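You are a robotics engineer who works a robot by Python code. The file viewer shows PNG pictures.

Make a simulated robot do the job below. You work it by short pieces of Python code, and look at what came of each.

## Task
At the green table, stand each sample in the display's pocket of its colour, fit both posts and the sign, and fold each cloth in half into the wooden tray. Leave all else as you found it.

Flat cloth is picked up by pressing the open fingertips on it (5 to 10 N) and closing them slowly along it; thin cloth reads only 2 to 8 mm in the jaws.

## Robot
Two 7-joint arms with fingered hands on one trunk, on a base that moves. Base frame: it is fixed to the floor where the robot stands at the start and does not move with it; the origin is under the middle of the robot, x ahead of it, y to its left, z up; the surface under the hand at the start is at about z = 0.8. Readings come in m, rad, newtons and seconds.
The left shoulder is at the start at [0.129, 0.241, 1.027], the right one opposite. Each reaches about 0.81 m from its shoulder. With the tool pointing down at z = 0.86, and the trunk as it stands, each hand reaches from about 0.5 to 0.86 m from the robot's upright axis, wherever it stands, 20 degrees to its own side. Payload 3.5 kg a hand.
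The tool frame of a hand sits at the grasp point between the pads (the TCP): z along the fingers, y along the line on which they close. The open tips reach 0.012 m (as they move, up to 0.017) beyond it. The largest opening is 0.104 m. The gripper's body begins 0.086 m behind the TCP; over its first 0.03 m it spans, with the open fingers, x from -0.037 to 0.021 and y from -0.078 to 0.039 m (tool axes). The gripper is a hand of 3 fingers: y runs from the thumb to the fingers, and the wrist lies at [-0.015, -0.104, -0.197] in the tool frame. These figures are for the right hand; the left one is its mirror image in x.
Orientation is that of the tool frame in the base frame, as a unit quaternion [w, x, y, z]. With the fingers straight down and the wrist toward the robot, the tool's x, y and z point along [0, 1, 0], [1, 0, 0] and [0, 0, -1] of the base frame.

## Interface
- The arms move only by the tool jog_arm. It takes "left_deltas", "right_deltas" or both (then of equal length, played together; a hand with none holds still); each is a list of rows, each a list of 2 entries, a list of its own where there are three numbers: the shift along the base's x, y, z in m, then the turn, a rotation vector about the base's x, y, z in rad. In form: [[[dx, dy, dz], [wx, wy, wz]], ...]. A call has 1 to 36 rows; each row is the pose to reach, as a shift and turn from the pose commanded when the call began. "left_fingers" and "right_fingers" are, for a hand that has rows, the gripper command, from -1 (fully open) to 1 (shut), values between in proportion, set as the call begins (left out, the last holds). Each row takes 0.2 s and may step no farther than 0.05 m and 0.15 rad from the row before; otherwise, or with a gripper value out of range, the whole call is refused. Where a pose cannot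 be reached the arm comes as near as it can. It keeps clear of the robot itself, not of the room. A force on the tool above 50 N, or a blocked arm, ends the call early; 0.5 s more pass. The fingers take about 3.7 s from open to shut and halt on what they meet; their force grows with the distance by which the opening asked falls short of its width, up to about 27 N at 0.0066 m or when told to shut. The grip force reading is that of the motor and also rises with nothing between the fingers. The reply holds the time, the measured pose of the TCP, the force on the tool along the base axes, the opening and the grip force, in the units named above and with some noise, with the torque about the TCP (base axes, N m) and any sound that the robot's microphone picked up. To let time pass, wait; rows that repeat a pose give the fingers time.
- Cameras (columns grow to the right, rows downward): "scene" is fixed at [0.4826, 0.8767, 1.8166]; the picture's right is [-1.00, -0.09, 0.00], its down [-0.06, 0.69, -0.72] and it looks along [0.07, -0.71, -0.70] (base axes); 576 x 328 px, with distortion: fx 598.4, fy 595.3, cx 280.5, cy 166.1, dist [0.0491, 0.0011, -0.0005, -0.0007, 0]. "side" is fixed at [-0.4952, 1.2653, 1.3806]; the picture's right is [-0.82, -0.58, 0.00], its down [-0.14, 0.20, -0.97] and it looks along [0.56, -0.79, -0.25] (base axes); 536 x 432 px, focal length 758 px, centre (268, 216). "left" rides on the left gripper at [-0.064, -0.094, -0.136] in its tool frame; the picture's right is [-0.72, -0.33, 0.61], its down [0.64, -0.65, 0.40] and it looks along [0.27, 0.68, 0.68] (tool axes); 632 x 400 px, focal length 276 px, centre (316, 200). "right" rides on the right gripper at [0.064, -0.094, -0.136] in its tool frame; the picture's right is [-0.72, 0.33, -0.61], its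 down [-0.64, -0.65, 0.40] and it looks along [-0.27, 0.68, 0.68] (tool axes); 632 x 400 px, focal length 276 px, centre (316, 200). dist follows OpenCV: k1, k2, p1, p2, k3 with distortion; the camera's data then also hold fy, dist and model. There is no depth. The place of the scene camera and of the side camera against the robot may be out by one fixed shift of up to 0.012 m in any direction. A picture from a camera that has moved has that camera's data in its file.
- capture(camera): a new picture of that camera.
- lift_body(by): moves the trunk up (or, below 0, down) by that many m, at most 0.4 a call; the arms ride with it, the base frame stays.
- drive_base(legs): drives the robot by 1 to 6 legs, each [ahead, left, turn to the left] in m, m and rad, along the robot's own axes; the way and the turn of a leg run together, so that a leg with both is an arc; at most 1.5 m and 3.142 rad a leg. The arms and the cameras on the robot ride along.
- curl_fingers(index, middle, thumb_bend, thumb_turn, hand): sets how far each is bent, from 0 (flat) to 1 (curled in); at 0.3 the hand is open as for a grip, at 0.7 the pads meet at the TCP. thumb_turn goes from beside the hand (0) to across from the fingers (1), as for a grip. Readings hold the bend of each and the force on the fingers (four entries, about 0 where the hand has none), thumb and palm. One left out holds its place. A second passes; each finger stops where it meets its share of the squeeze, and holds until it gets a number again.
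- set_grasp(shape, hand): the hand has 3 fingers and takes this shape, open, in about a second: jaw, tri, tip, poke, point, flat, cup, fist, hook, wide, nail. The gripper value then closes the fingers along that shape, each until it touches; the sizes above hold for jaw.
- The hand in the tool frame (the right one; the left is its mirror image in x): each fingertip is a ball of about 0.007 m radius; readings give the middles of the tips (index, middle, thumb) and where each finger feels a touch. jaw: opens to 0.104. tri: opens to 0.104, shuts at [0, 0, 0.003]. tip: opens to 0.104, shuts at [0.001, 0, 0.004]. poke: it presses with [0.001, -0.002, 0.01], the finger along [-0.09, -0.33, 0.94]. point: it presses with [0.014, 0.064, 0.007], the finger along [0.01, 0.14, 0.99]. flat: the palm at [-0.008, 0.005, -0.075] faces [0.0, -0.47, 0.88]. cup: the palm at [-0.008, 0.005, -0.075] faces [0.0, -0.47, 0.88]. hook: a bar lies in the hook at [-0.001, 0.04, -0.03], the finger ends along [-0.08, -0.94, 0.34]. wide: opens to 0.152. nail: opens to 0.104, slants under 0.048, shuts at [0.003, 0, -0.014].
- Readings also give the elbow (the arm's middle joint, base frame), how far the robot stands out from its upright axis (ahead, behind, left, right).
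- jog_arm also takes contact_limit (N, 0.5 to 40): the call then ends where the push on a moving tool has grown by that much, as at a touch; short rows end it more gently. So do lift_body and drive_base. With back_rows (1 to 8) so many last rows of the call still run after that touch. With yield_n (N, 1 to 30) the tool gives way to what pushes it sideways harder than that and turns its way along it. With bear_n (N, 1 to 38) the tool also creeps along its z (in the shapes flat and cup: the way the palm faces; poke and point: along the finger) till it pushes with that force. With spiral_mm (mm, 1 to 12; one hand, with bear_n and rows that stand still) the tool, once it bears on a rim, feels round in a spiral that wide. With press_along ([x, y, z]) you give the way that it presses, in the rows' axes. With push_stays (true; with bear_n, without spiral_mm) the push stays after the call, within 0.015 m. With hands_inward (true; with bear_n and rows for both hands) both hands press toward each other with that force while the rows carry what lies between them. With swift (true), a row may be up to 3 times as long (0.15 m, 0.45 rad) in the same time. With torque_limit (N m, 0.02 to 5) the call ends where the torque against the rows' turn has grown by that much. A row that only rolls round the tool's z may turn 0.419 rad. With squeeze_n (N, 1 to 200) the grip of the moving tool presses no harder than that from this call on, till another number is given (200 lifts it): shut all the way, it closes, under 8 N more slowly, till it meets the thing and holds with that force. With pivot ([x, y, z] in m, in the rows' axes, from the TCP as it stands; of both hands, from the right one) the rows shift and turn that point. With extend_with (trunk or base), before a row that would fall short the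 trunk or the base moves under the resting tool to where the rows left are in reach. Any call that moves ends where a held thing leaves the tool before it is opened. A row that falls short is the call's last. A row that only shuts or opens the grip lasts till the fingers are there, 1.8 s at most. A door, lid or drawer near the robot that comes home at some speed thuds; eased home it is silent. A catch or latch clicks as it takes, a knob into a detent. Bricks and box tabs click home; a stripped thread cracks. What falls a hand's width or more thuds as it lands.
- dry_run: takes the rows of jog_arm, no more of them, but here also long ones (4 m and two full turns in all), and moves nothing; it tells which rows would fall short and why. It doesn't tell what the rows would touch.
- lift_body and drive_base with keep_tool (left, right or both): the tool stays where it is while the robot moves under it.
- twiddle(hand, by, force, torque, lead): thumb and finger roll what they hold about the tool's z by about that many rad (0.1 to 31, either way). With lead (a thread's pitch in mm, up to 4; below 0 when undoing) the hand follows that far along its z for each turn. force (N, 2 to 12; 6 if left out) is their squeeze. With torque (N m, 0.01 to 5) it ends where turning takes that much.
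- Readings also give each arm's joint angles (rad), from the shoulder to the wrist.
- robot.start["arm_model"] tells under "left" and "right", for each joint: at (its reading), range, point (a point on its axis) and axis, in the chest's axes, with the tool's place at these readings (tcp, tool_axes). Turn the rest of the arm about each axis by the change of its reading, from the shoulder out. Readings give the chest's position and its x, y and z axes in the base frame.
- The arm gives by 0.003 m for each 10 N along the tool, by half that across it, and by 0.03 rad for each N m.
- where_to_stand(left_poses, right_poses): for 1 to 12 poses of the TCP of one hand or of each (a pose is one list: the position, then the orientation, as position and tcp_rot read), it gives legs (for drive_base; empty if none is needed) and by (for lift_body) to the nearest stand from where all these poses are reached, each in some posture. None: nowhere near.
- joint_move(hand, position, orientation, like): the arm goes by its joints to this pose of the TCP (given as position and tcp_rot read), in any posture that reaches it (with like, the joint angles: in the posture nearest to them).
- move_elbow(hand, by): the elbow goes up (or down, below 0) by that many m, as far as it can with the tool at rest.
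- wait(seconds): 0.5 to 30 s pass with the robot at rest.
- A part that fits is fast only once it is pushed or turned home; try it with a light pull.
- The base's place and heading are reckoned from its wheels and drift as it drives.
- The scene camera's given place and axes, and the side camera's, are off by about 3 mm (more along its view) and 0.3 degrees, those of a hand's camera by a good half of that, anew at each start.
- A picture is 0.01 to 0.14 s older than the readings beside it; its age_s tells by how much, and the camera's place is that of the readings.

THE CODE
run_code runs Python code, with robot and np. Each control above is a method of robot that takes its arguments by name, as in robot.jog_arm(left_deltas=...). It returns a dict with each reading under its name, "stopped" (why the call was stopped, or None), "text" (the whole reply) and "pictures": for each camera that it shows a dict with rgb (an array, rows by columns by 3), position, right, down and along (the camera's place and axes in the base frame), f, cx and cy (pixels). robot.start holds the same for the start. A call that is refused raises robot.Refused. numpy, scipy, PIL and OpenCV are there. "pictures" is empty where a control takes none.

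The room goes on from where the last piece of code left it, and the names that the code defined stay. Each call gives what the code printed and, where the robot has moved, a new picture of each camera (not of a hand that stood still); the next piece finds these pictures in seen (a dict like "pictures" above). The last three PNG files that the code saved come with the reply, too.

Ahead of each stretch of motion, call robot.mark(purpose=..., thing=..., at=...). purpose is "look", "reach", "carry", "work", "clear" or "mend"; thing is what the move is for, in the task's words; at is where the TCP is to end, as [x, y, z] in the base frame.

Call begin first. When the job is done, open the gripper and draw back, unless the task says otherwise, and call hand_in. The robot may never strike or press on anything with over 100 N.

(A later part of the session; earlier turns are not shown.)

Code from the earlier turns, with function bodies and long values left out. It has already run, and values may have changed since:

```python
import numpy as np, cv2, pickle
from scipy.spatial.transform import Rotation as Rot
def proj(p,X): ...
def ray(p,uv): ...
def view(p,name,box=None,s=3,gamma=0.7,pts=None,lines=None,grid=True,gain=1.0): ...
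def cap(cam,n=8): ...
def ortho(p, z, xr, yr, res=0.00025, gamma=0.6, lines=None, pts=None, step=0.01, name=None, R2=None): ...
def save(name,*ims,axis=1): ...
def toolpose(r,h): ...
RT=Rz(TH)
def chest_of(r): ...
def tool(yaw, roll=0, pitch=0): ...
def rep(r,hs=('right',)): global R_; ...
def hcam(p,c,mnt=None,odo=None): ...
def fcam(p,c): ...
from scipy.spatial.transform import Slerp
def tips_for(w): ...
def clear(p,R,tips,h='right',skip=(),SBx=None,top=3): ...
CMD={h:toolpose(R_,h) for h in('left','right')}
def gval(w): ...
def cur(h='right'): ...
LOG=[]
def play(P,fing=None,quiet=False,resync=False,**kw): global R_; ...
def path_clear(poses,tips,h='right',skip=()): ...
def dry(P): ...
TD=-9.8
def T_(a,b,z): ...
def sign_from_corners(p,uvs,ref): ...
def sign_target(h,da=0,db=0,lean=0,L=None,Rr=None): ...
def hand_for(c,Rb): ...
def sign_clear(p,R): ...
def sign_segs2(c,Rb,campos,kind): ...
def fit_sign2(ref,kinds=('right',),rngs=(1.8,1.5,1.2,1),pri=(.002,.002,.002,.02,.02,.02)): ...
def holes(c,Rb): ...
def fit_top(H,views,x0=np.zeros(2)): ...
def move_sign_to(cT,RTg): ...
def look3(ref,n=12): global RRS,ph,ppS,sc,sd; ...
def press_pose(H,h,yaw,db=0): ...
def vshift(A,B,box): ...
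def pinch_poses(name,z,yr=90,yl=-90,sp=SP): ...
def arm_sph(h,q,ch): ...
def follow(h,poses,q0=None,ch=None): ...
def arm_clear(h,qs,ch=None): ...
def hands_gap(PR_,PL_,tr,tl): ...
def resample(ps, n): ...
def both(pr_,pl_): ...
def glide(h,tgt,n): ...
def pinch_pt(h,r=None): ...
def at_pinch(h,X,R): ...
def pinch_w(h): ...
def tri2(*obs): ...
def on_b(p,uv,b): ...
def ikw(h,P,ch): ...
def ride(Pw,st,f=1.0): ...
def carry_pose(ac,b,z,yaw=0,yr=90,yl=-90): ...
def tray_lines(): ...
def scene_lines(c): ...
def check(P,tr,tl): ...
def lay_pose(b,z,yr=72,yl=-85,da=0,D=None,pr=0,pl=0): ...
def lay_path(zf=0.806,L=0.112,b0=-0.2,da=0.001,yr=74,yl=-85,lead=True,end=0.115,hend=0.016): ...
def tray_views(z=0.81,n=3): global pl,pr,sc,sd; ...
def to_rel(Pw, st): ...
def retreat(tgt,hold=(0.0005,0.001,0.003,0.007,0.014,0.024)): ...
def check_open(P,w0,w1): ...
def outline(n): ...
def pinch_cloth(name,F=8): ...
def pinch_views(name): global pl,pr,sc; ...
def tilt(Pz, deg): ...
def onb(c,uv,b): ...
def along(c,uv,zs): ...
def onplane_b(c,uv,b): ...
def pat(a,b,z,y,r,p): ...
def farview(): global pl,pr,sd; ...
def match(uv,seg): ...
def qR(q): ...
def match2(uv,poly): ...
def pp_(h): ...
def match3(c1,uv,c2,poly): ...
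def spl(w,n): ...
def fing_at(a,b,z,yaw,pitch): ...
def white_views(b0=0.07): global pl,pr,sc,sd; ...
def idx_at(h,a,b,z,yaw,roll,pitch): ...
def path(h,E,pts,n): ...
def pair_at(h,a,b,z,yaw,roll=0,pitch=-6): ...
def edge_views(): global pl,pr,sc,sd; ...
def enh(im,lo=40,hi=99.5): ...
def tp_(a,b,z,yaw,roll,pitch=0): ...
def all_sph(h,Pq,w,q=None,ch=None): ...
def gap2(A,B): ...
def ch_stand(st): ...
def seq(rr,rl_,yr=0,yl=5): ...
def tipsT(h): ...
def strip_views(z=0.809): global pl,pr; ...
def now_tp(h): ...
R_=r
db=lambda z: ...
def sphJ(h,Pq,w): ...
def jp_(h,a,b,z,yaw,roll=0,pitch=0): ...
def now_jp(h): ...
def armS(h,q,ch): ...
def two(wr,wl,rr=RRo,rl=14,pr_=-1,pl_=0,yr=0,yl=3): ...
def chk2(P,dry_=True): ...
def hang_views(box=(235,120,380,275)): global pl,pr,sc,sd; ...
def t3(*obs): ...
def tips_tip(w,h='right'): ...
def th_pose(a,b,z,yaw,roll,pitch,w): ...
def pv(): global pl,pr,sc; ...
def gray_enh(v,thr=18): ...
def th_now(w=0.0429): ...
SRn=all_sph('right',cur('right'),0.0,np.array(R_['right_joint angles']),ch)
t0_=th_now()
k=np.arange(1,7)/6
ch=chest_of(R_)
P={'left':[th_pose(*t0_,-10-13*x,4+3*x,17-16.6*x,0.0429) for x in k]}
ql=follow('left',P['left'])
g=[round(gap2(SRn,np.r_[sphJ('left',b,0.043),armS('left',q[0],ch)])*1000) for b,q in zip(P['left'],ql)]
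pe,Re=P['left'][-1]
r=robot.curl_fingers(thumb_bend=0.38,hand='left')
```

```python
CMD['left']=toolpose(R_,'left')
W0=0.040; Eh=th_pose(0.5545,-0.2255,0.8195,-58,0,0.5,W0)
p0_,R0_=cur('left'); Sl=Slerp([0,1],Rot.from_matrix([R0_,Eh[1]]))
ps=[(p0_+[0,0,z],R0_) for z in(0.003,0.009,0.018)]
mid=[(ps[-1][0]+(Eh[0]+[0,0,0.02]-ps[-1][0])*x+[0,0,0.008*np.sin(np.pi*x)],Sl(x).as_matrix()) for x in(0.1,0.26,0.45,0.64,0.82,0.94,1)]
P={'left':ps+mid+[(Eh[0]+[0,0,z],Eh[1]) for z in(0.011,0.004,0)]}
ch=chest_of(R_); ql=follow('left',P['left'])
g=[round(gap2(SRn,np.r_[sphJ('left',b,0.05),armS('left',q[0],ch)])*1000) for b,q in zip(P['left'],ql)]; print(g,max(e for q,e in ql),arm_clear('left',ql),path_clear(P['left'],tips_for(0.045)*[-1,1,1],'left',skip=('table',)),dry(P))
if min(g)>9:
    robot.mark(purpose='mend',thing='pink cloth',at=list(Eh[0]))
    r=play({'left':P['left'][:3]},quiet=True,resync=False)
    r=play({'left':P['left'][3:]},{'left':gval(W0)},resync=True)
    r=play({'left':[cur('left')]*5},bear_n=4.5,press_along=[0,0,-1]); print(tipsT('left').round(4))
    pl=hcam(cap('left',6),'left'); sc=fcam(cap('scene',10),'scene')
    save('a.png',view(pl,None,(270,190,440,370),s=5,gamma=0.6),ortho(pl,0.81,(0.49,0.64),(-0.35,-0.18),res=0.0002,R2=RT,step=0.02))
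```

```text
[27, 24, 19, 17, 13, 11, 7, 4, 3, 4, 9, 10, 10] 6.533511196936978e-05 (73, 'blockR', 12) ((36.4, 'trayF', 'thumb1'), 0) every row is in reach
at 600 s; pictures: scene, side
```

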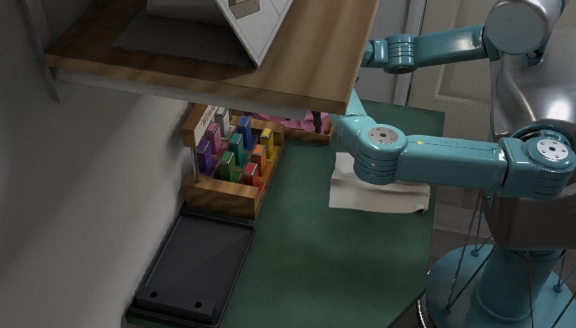

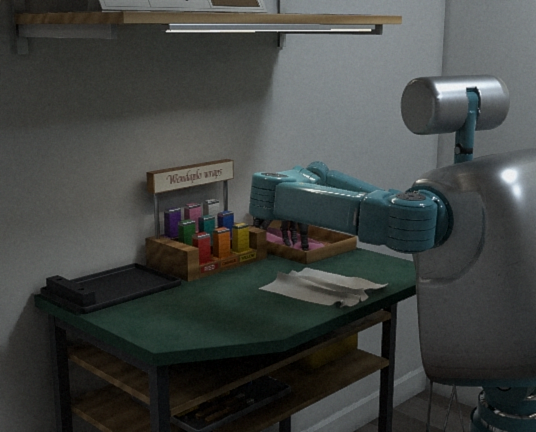

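```python
def tips_tipc(w=0.0): return np.array([[0.001,w/2+0.0067,0.005],[0.001,w/2+0.0067,0.005],[0.0005,-w/2-0.007,0.004]])
aR,bR,zR=now_tp('right'); n=9; u=np.arange(1,n+1)/n; s=u*u*(3-2*u); s2=np.clip((u-0.2)/0.8,0,1); s2=s2*s2*(3-2*s2)
Hl=th_pose(0.54,-0.215,0.842,-45,8,12,W0)
p0_,R0_=cur('left'); Sl=Slerp([0,1],Rot.from_matrix([R0_,Hl[1]]))
PL_=[(p0_+[0,0,z],R0_) for z in(0.003,0.009)]; q0=PL_[-1][0]
PL_+=[(q0+(Hl[0]-q0)*[x,x,x**0.6],Sl(x).as_matrix()) for x in(0.1,0.26,0.45,0.64,0.82,0.94,1)]
PR_=[tp_(aR+(0.731-aR)*x,bR+(-0.2225-bR)*x,zR+(0.8205-zR)*x,3*x,-28-2*x,4+11*x) for x in s2]
P={'right':PR_,'left':PL_}
qr=follow('right',PR_); ql=follow('left',PL_); ch=chest_of(R_)
g=[round(gap2(all_sph('right',a,0.0,qa[0],ch),np.r_[sphJ('left',b,0.066),armS('left',qb[0],ch)])*1000) for a,b,qa,qb in zip(PR_,PL_,qr,ql)]
print(g,arm_clear('right',qr),arm_clear('left',ql),path_clear(PR_,tips_tipc(),skip=('table',)),path_clear(PR_,tips_for(0.0),skip=('table',)),path_clear(PL_,tips_for(0.066)*[-1,1,1],'left',skip=('table',)),dry(P))
```

```text
[27, 24, 21, 21, 17, 10, 4, -2, -4] (41, 'trayF', 8) (80, 'blockR', 0) ((10.0, 'trayB', 'middle1'), 8) ((9.1, 'trayB', 'middle1'), 8) ((24.9, 'trayF', 'thumb2'), 8) every row is in reach
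at 600 s; pictures: scene, side
```

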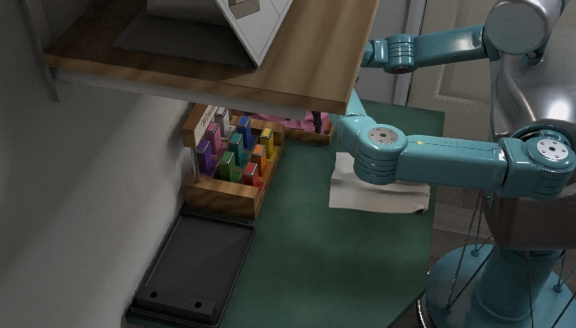

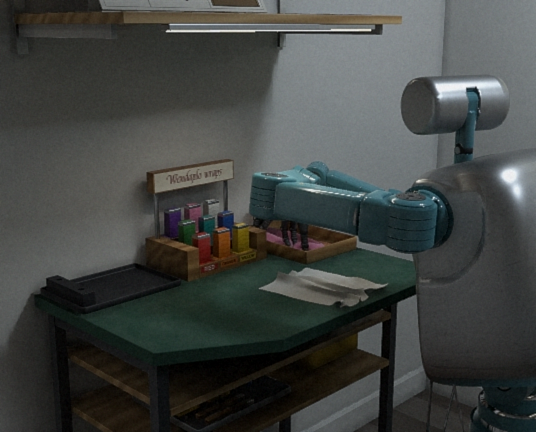

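```python
SLn=np.r_[sphJ('left',cur('left'),0.066),armS('left',np.array(R_['left_joint angles']),ch)]
for yr,rr,pt in[(0,-30,10),(5,-30,10),(5,-34,12),(10,-34,13),(5,-38,13),(0,-38,11)]:
    A=tp_(0.731,-0.2225,0.8205,yr,rr,pt); qa=follow('right',[A])[0]
    print(yr,rr,pt,round(gap2(all_sph('right',A,0.0,qa[0],ch),SLn)*1000),clear(*A,tips_tipc(),'right',skip=('table',),top=2),arm_clear('right',[qa]))
```

```text
0 -30 10 18 [(7.7, 'trayB', 'middle1'), (8.7, 'wall', 'middle0')] (49, 'trayF', 0)
5 -30 10 27 [(5.9, 'trayB', 'middle1'), (6.1, 'wall', 'middle0')] (53, 'trayF', 0)
5 -34 12 23 [(6.2, 'trayB', 'middle1'), (7.3, 'wall', 'middle0')] (45, 'trayF', 0)
10 -34 13 24 [(5.1, 'trayB', 'middle1'), (5.4, 'wall', 'middle0')] (46, 'trayR', 0)
5 -38 13 22 [(5.6, 'trayB', 'middle1'), (7.8, 'wall', 'middle0')] (40, 'trayF', 0)
0 -38 11 23 [(6.4, 'trayB', 'middle0'), (9.4, 'wall', 'middle0')] (39, 'trayF', 0)
at 600 s; pictures: none, as the robot has not moved
```

```python
aR,bR,zR=now_tp('right'); n=6; u=np.arange(1,n+1)/n; s=u*u*(3-2*u)
PR_=[tp_(aR+(0.7305-aR)*x,bR+(-0.2225-bR)*x,zR+(0.8205-zR)*x,1*x,-28-6*x,4+7*x) for x in s]
robot.mark(purpose='mend',thing='pink cloth',at=list(PR_[-1][0]))
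r=play({'right':PR_},contact_limit=6)
pl=hcam(cap('left',4),'left'); pr=hcam(cap('right',4),'right'); sc=fcam(cap('scene',12),'scene')
save('a.png',view(pr,None,(240,190,440,400),s=4,gamma=0.55),view(sc,None,(228,102,288,128),s=16,gamma=0.55))
```

```text
right err mm [-0.2 -0.5  0.4] deg [-0.1  -0.11 -0.11]
t 601.6 stopped None
right p [0.6797, -0.3523, 0.8237] F [-2.4, 0.1, 0.6] M [-0.04, -0.07, -0.11] w 0.0 gf 6.8 bend [0.66, 1.0, 0.7, 1.0] ff [0.0, 0.1, 0.1, 0.1, 0.1, 0.1]
right joints allow a turn about the tool's z of: [1.047, -0.873]
at 602 s; pictures: scene, right, side, a.png
```

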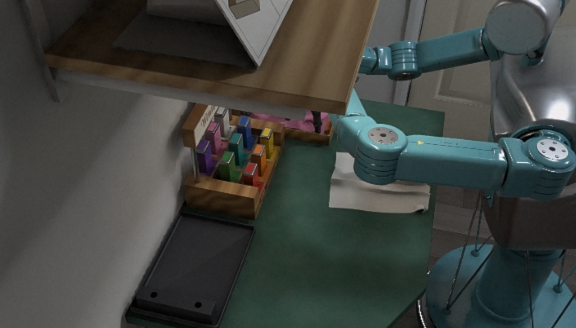

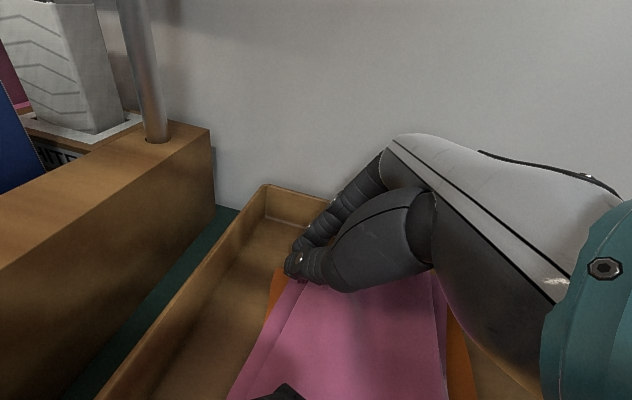

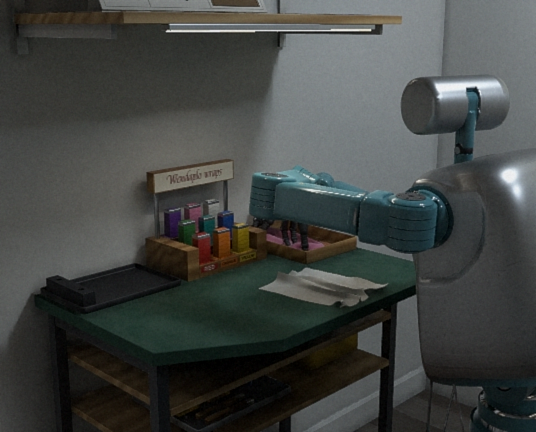

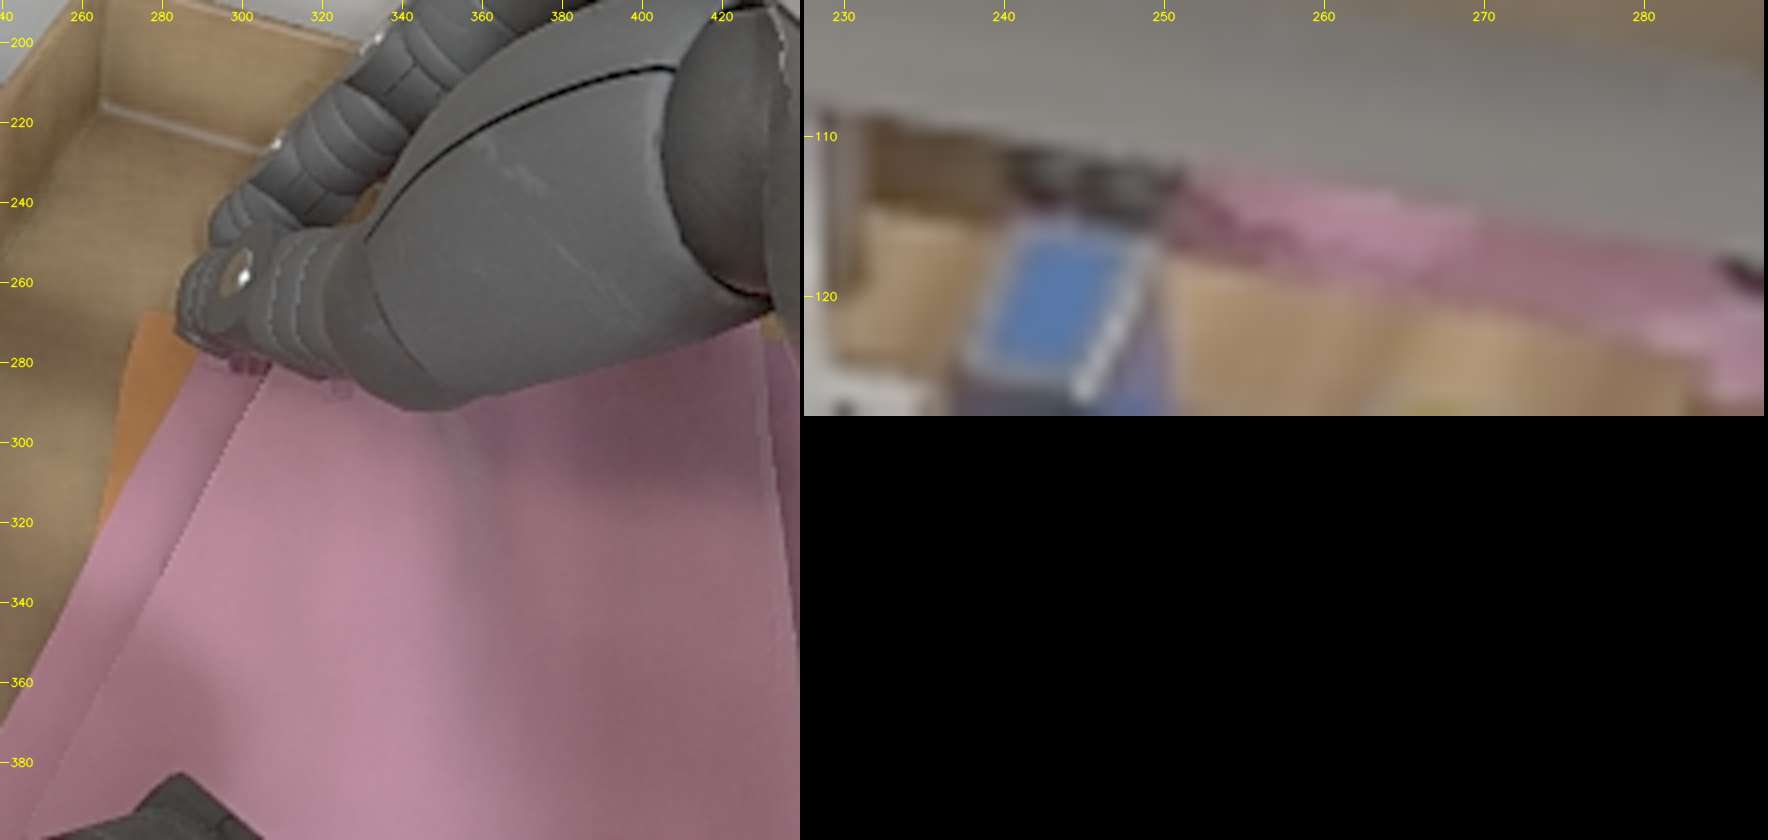

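```python
p0_,R0_=cur('right'); Hr=tp_(0.685,-0.275,0.885,40,-12,5); Sl=Slerp([0,1],Rot.from_matrix([R0_,Hr[1]]))
PR_=[(p0_+[0,0,z],R0_) for z in(0.002,0.006,0.013,0.022)]; q0=PR_[-1][0]
PR_+=[(q0+(Hr[0]-q0)*[x,x,x**0.6],Sl(x).as_matrix()) for x in(0.06,0.17,0.32,0.5,0.68,0.84,0.95,1)]
qr=follow('right',PR_)
g=[round(gap2(all_sph('right',a,0.02,qa[0],ch),SLn)*1000) for a,qa in zip(PR_,qr)]
print(g,max(e for q,e in qr),arm_clear('right',qr),path_clear(PR_,tips_tipc(),skip=('table',)))
SR2=all_sph('right',Hr,0.02,qr[-1][0],ch); print('then left',round(gap2(SR2,np.r_[sphJ('left',(Eh[0]+[0,0,0.025],Eh[1]),0.05)])*1000)); d=dry({'right':PR_}); print(d)
if min(g)>12 and 'every' in d:
    robot.mark(purpose='clear',thing='pink cloth',at=list(Hr[0]))
    r=robot.curl_fingers(thumb_bend=0.63,hand='right'); rep(r)
    r=play({'right':PR_}); pv()
```

```text
[22, 24, 27, 31, 37, 41, 42, 43, 46, 48, 51, 53] 7.422466841495082e-05 (45, 'trayF', 0) ((8.5, 'trayB', 'middle1'), 0)
then left 44
every row is in reach
t 602.4 stopped None
right p [0.6798, -0.3525, 0.8234] F [-1.9, 0.0, 0.7] M [-0.04, -0.12, -0.12] w 0.0 gf 0.1 bend [0.72, 1.0, 0.63, 1.0] ff [0.0, 0.0, 0.0, 0.0, 0.1, 0.0]
right err mm [ 0.3 -0.3 -0.6] deg [ 0.48 -0.07 -0.55]
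t 605.8 stopped stopped in row 12 (right hand): the held thing left the tool; the commanded pose is now the measured one
right p [0.6273, -0.3946, 0.8877] F [-0.7, -0.2, -0.8] M [0.1, -0.12, -0.05] w 0.0 gf 0.1 bend [0.73, 1.0, 0.63, 1.0] ff [0.0, 0.0, 0.1, 0.0, 0.0, 0.0]
right joints allow a turn about the tool's z of: [1.571, -0.349] | stopped in row 12 (right hand): the held thing left the tool; the commanded pose is now the measured one
at 606 s; pictures: scene, right, side, a.png, b.png
```

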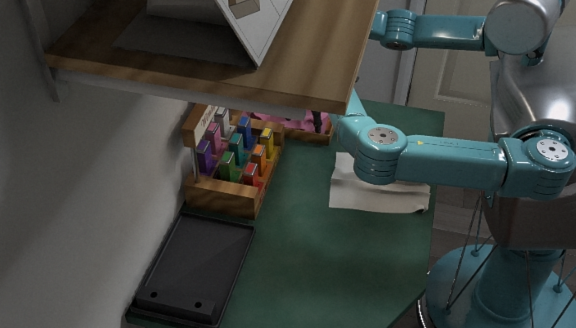

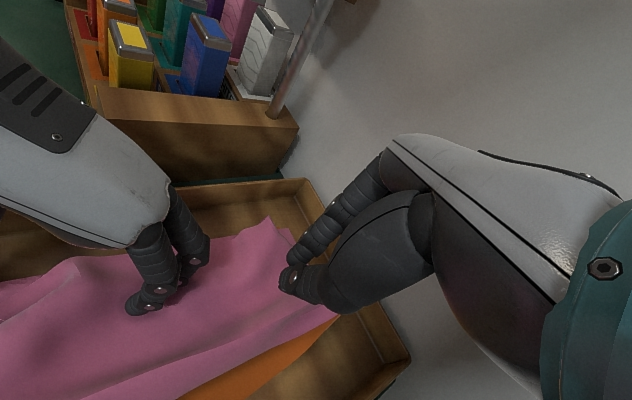

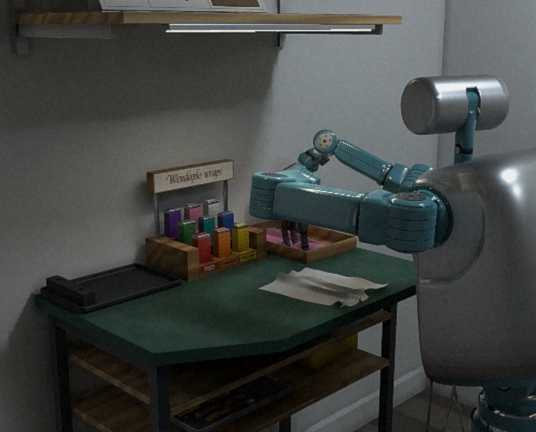

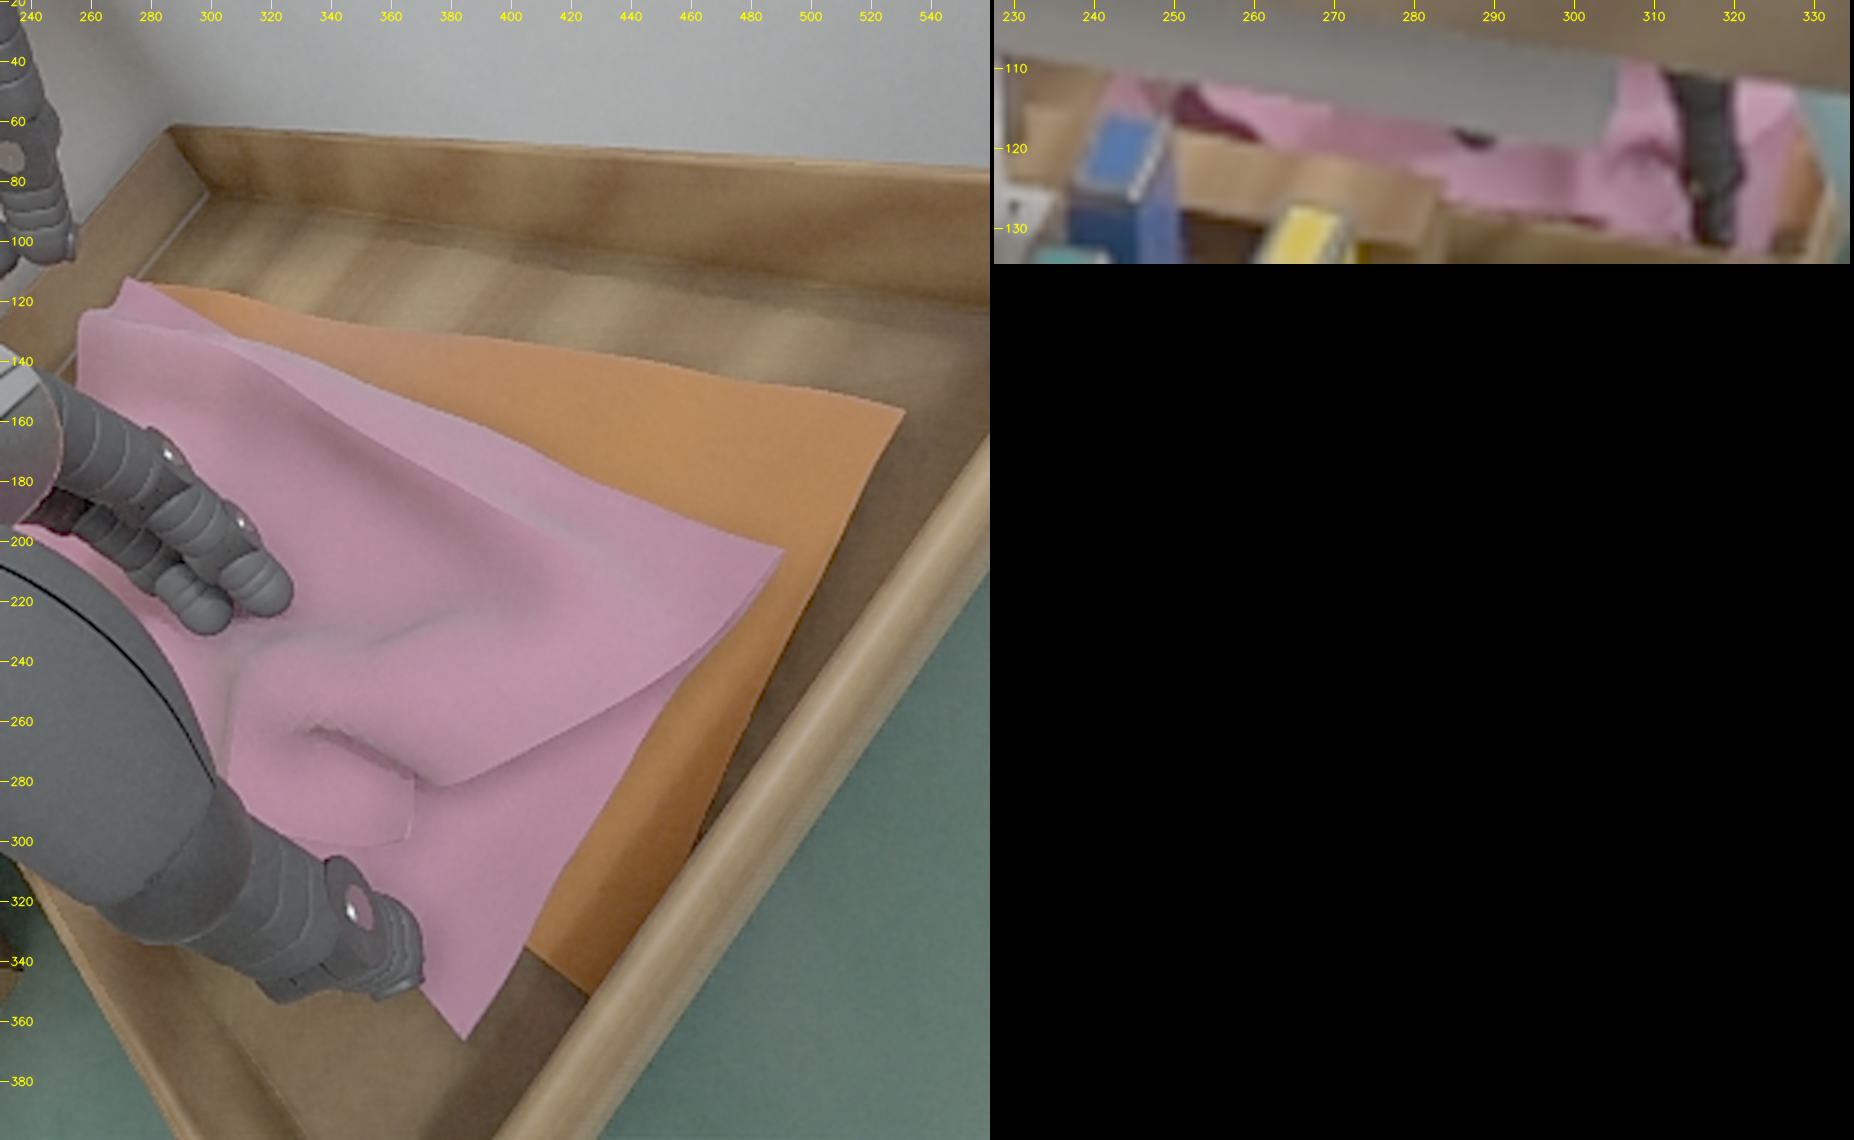

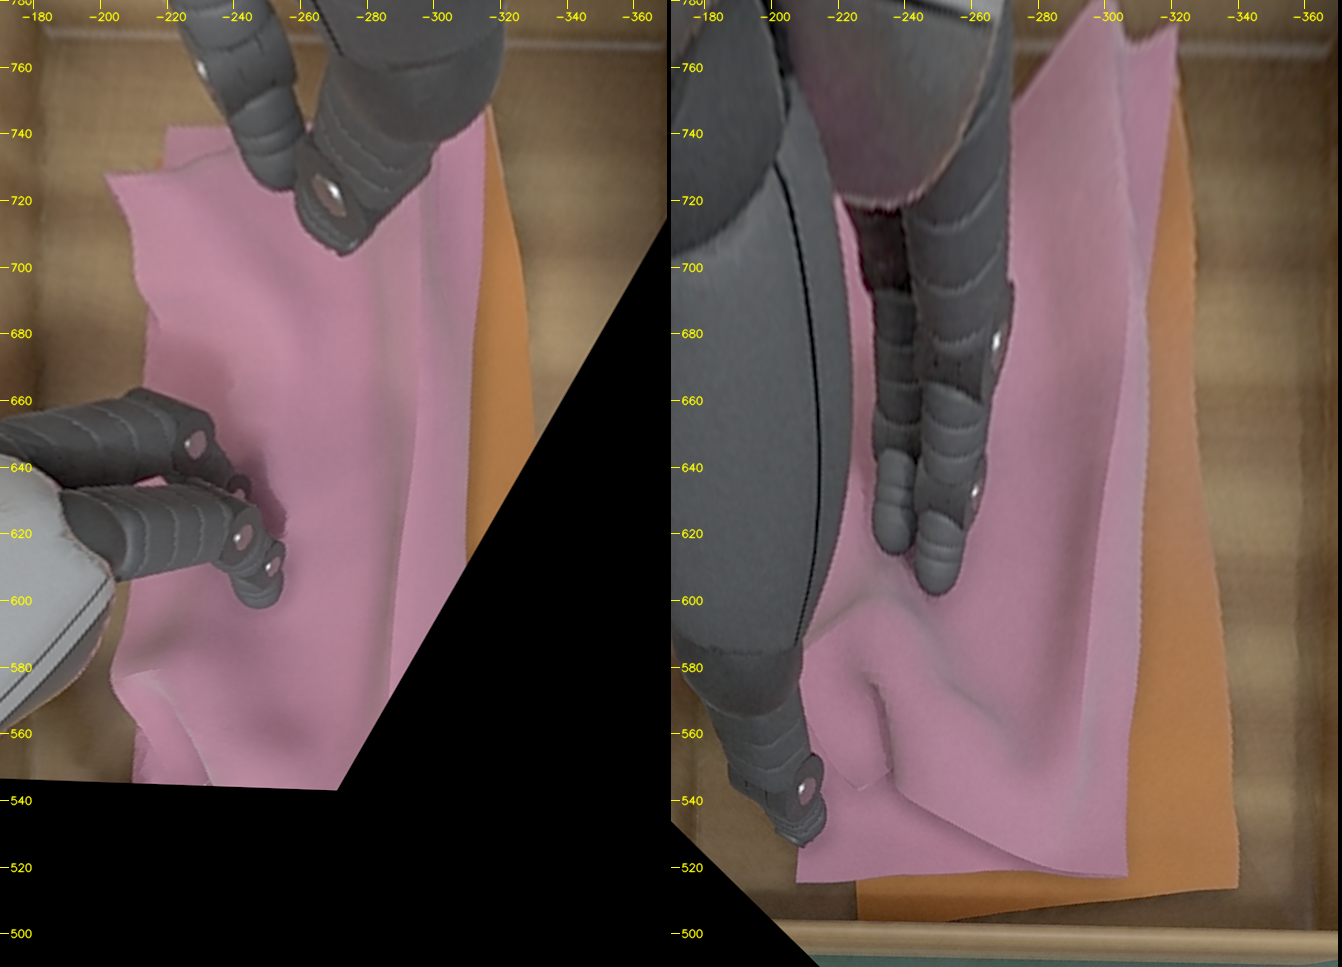

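```python
pr=hcam(cap('right',10),'right'); sc=fcam(cap('scene',20),'scene')
save('a.png',gray_enh(view(pr,None,(200,200,310,290),s=9,gamma=0.6)),view(sc,None,(232,102,272,126),s=22,gamma=0.6))
print(pr['position']@RT)
for z in(0.81,0.815,0.82,0.825,0.83):
    o,d=ray(pr,(268.5,215.5)); X=o+d*(z-o[2])/d[2]; print((X@RT).round(4),proj(sc,X[None]).round(1))
print(proj(sc,T_(0.742,-0.22,0.808)[None]))
```

```text
[ 0.5806 -0.3157  1.0248]
[ 0.7277 -0.2022  0.81  ] [[244.5 120.4]]
[ 0.7242 -0.2048  0.815 ] [[245.9 118.5]]
[ 0.7208 -0.2075  0.82  ] [[247.4 116.6]]
[ 0.7174 -0.2101  0.825 ] [[248.9 114.8]]
[ 0.714  -0.2127  0.83  ] [[250.3 112.9]]
[[241.3513 115.9197]]
at 606 s; pictures: a.png
```

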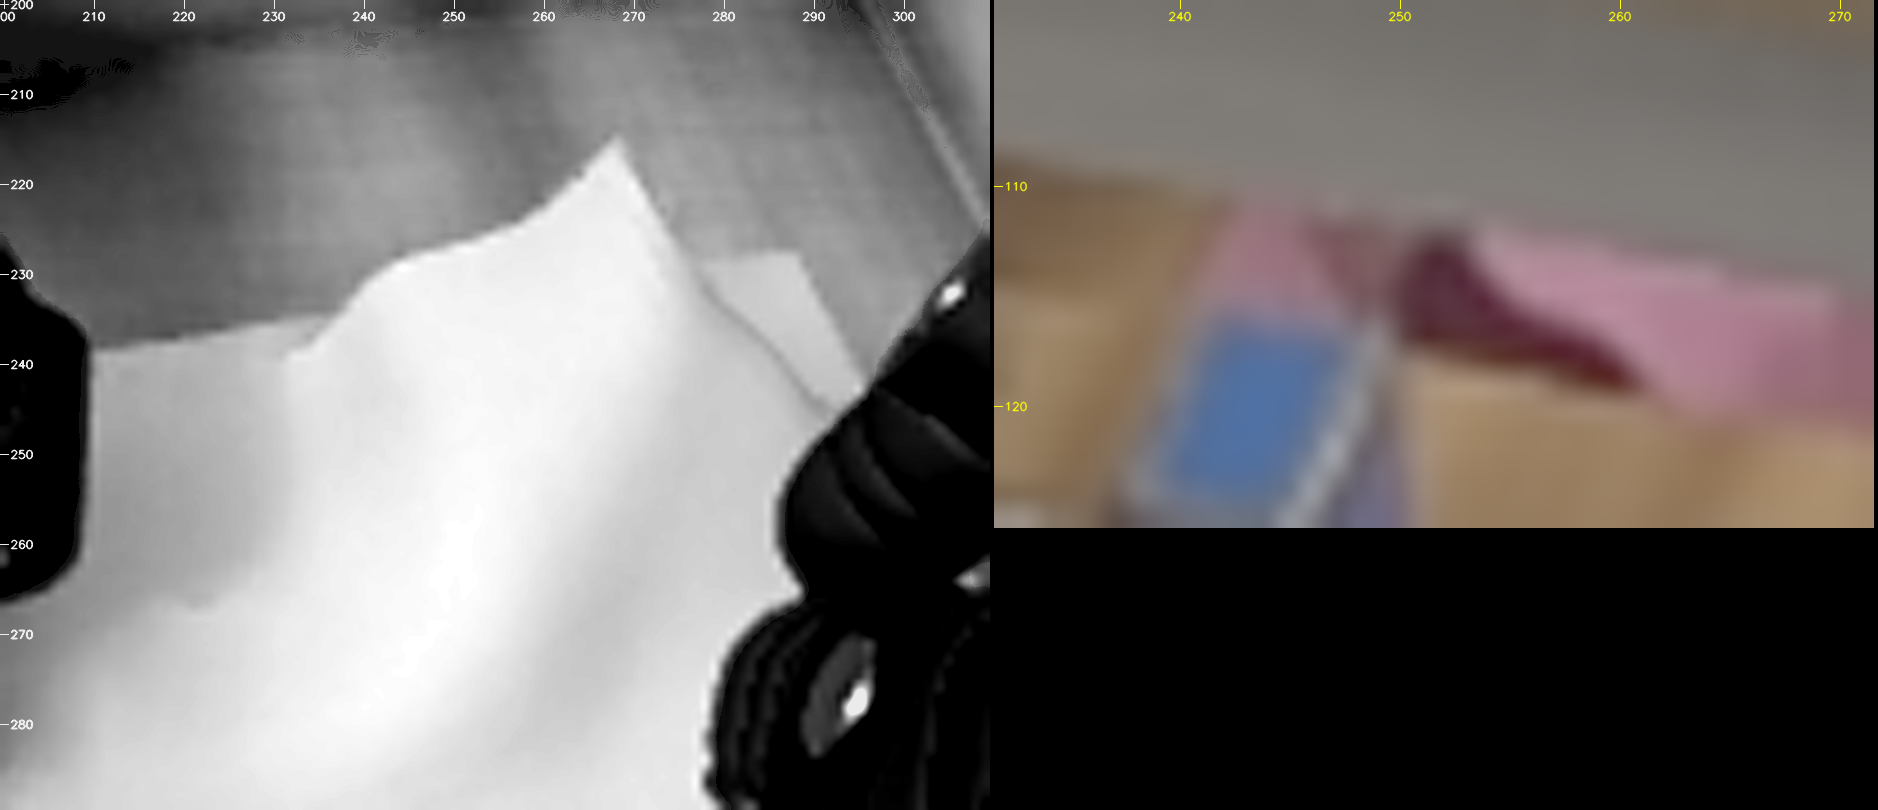

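```python
print(R_['right_fingertips'], now_tp('right'))
SLn=np.r_[sphJ('left',cur('left'),0.066),armS('left',np.array(R_['left_joint angles']),chest_of(R_))]; ch=chest_of(R_)
for yr,rr,pt in[(40,-12,5),(40,-12,15),(55,0,10),(70,0,5),(70,8,5),(80,5,0)]:
    o=[]
    for a in(0.68,0.728):
        A=tp_(a,-0.226,0.817,yr,rr,pt); qa=follow('right',[cur('right'),A])[-1]
        o.append((round(qa[1],3),round(gap2(all_sph('right',A,0.0,qa[0],ch),SLn)*1000),clear(*A,tips_tipc(),'right',skip=('table',),top=1)[0],arm_clear('right',[qa])[:2]))
    print(yr,rr,pt,o)
```

```text
[[0.0031, -0.0051, 0.0014], [-0.0094, -0.0018, -0.0593], [-0.0005, -0.0178, 0.0035]] [ 0.6853 -0.2752  0.8844]
40 -12 5 [(np.float64(0.0), 8, (31.6, 'trayL', 'index1'), (83, 'trayF')), (np.float64(0.038), 41, (-0.3, 'wall', 'middle0'), (47, 'wall'))]
40 -12 15 [(np.float64(0.0), 6, (35.6, 'trayL', 'index1'), (63, 'trayR')), (np.float64(0.0), 26, (7.6, 'wall', 'middle0'), (57, 'wall'))]
55 0 10 [(np.float64(0.0), 10, (26.7, 'trayL', 'index1'), (79, 'trayF')), (np.float64(0.002), 33, (13.8, 'wall', 'middle0'), (47, 'wall'))]
70 0 5 [(np.float64(0.0), 19, (22.8, 'trayL', 'index1'), (64, 'wall')), (np.float64(0.038), 54, (17.4, 'wall', 'palm'), (59, 'wall'))]
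70 8 5 [(np.float64(0.0), 14, (20.8, 'trayL', 'index1'), (83, 'wall')), (np.float64(0.019), 43, (20.8, 'trayL', 'index1'), (54, 'wall'))]
80 5 0 [(np.float64(0.003), 21, (18.8, 'trayL', 'index0'), (63, 'wall')), (np.float64(0.044), 49, (18.8, 'trayL', 'index0'), (64, 'wall'))]
at 606 s; pictures: none, as the robot has not moved
```

```python
gth=np.array([-0.0005,-0.0178,0.0035])
def thR(a,b,z,yaw,roll,pitch): R=tool(TD+yaw,roll,pitch); return (T_(a,b,z)-R@gth,R)
tips_now=np.array([[0.003,-0.005,0.0014],[0.003,-0.005,0.0014],[-0.0005,-0.0178,0.0035]])
A0=thR(0.700,-0.2275,0.8195,58,5,13)
P1=path('right',A0,[(0.686,-0.235,0.862),(0.697,-0.2135,0.836)],11)
P2=[thR(a,-0.228,0.8168,58,5,13) for a in(0.703,0.708,0.714,0.720,0.725,0.728)]
P3=[thR(0.728-0.006*x,-0.228-0.02*x*x,0.8168+0.05*x,58,5,13) for x in(0.05,0.15,0.35,0.6,0.85,1)]
PP=P1+P2+P3; qr=follow('right',PP)
print([ (x[0]@RT).round(3).tolist() for x in P1])
g=[round(gap2(all_sph('right',a,0.0,qa[0],ch),SLn)*1000) for a,qa in zip(PP,qr)]
print(g,round(max(e for q,e in qr),4),arm_clear('right',qr),path_clear(PP,tips_tipc(),skip=('table',))); d=dry({'right':PP}); print(d)
```

```text
[[0.686, -0.271, 0.885], [0.685, -0.259, 0.878], [0.685, -0.244, 0.868], [0.686, -0.231, 0.859], [0.689, -0.222, 0.851], [0.692, -0.217, 0.844], [0.696, -0.214, 0.838], [0.7, -0.213, 0.833], [0.704, -0.213, 0.83], [0.707, -0.213, 0.828], [0.708, -0.213, 0.827]]
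[50, 41, 31, 23, 21, 20, 21, 22, 24, 24, 24, 22, 22, 22, 22, 22, 22, 24, 27, 35, 47, 61, 70] 0.0068 (44, 'wall', 21) ((10.7, 'wall', 'middle0'), 16)
every row is in reach
at 606 s; pictures: scene, side
```

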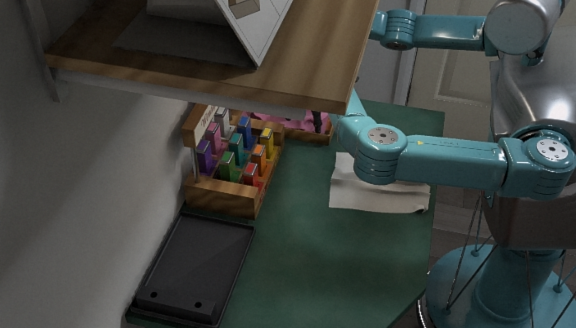

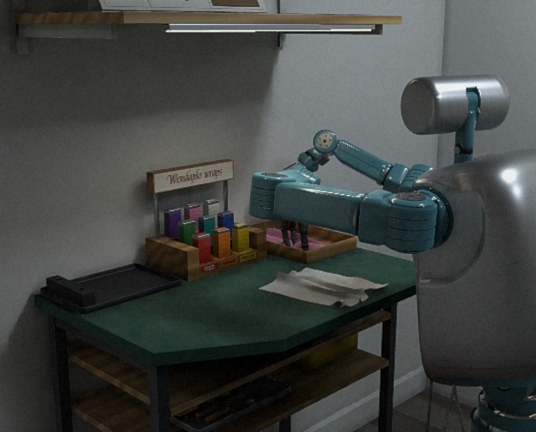

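```python
robot.mark(purpose='mend',thing='pink cloth',at=list(P2[-1][0]))
r=play({'right':PP}); pv()
save('c.png',gray_enh(view(pr,None,(170,180,330,330),s=7,gamma=0.6)))
```

```text
right err mm [ 0.2  0.4 -0.5] deg [ 0.13 -0.21  0.28]
t 611.5 stopped None
right p [0.678, -0.3601, 0.8736] F [0.4, 0.5, -0.3] M [-0.04, 0.0, -0.01] w 0.0 gf 0.1 bend [0.73, 1.0, 0.63, 1.0] ff [0.1, 0.0, 0.0, 0.0, 0.1, 0.0]
right joints allow a turn about the tool's z of: [1.745, 0.0]
at 611 s; pictures: scene, right, side, a.png, b.png, c.png
```

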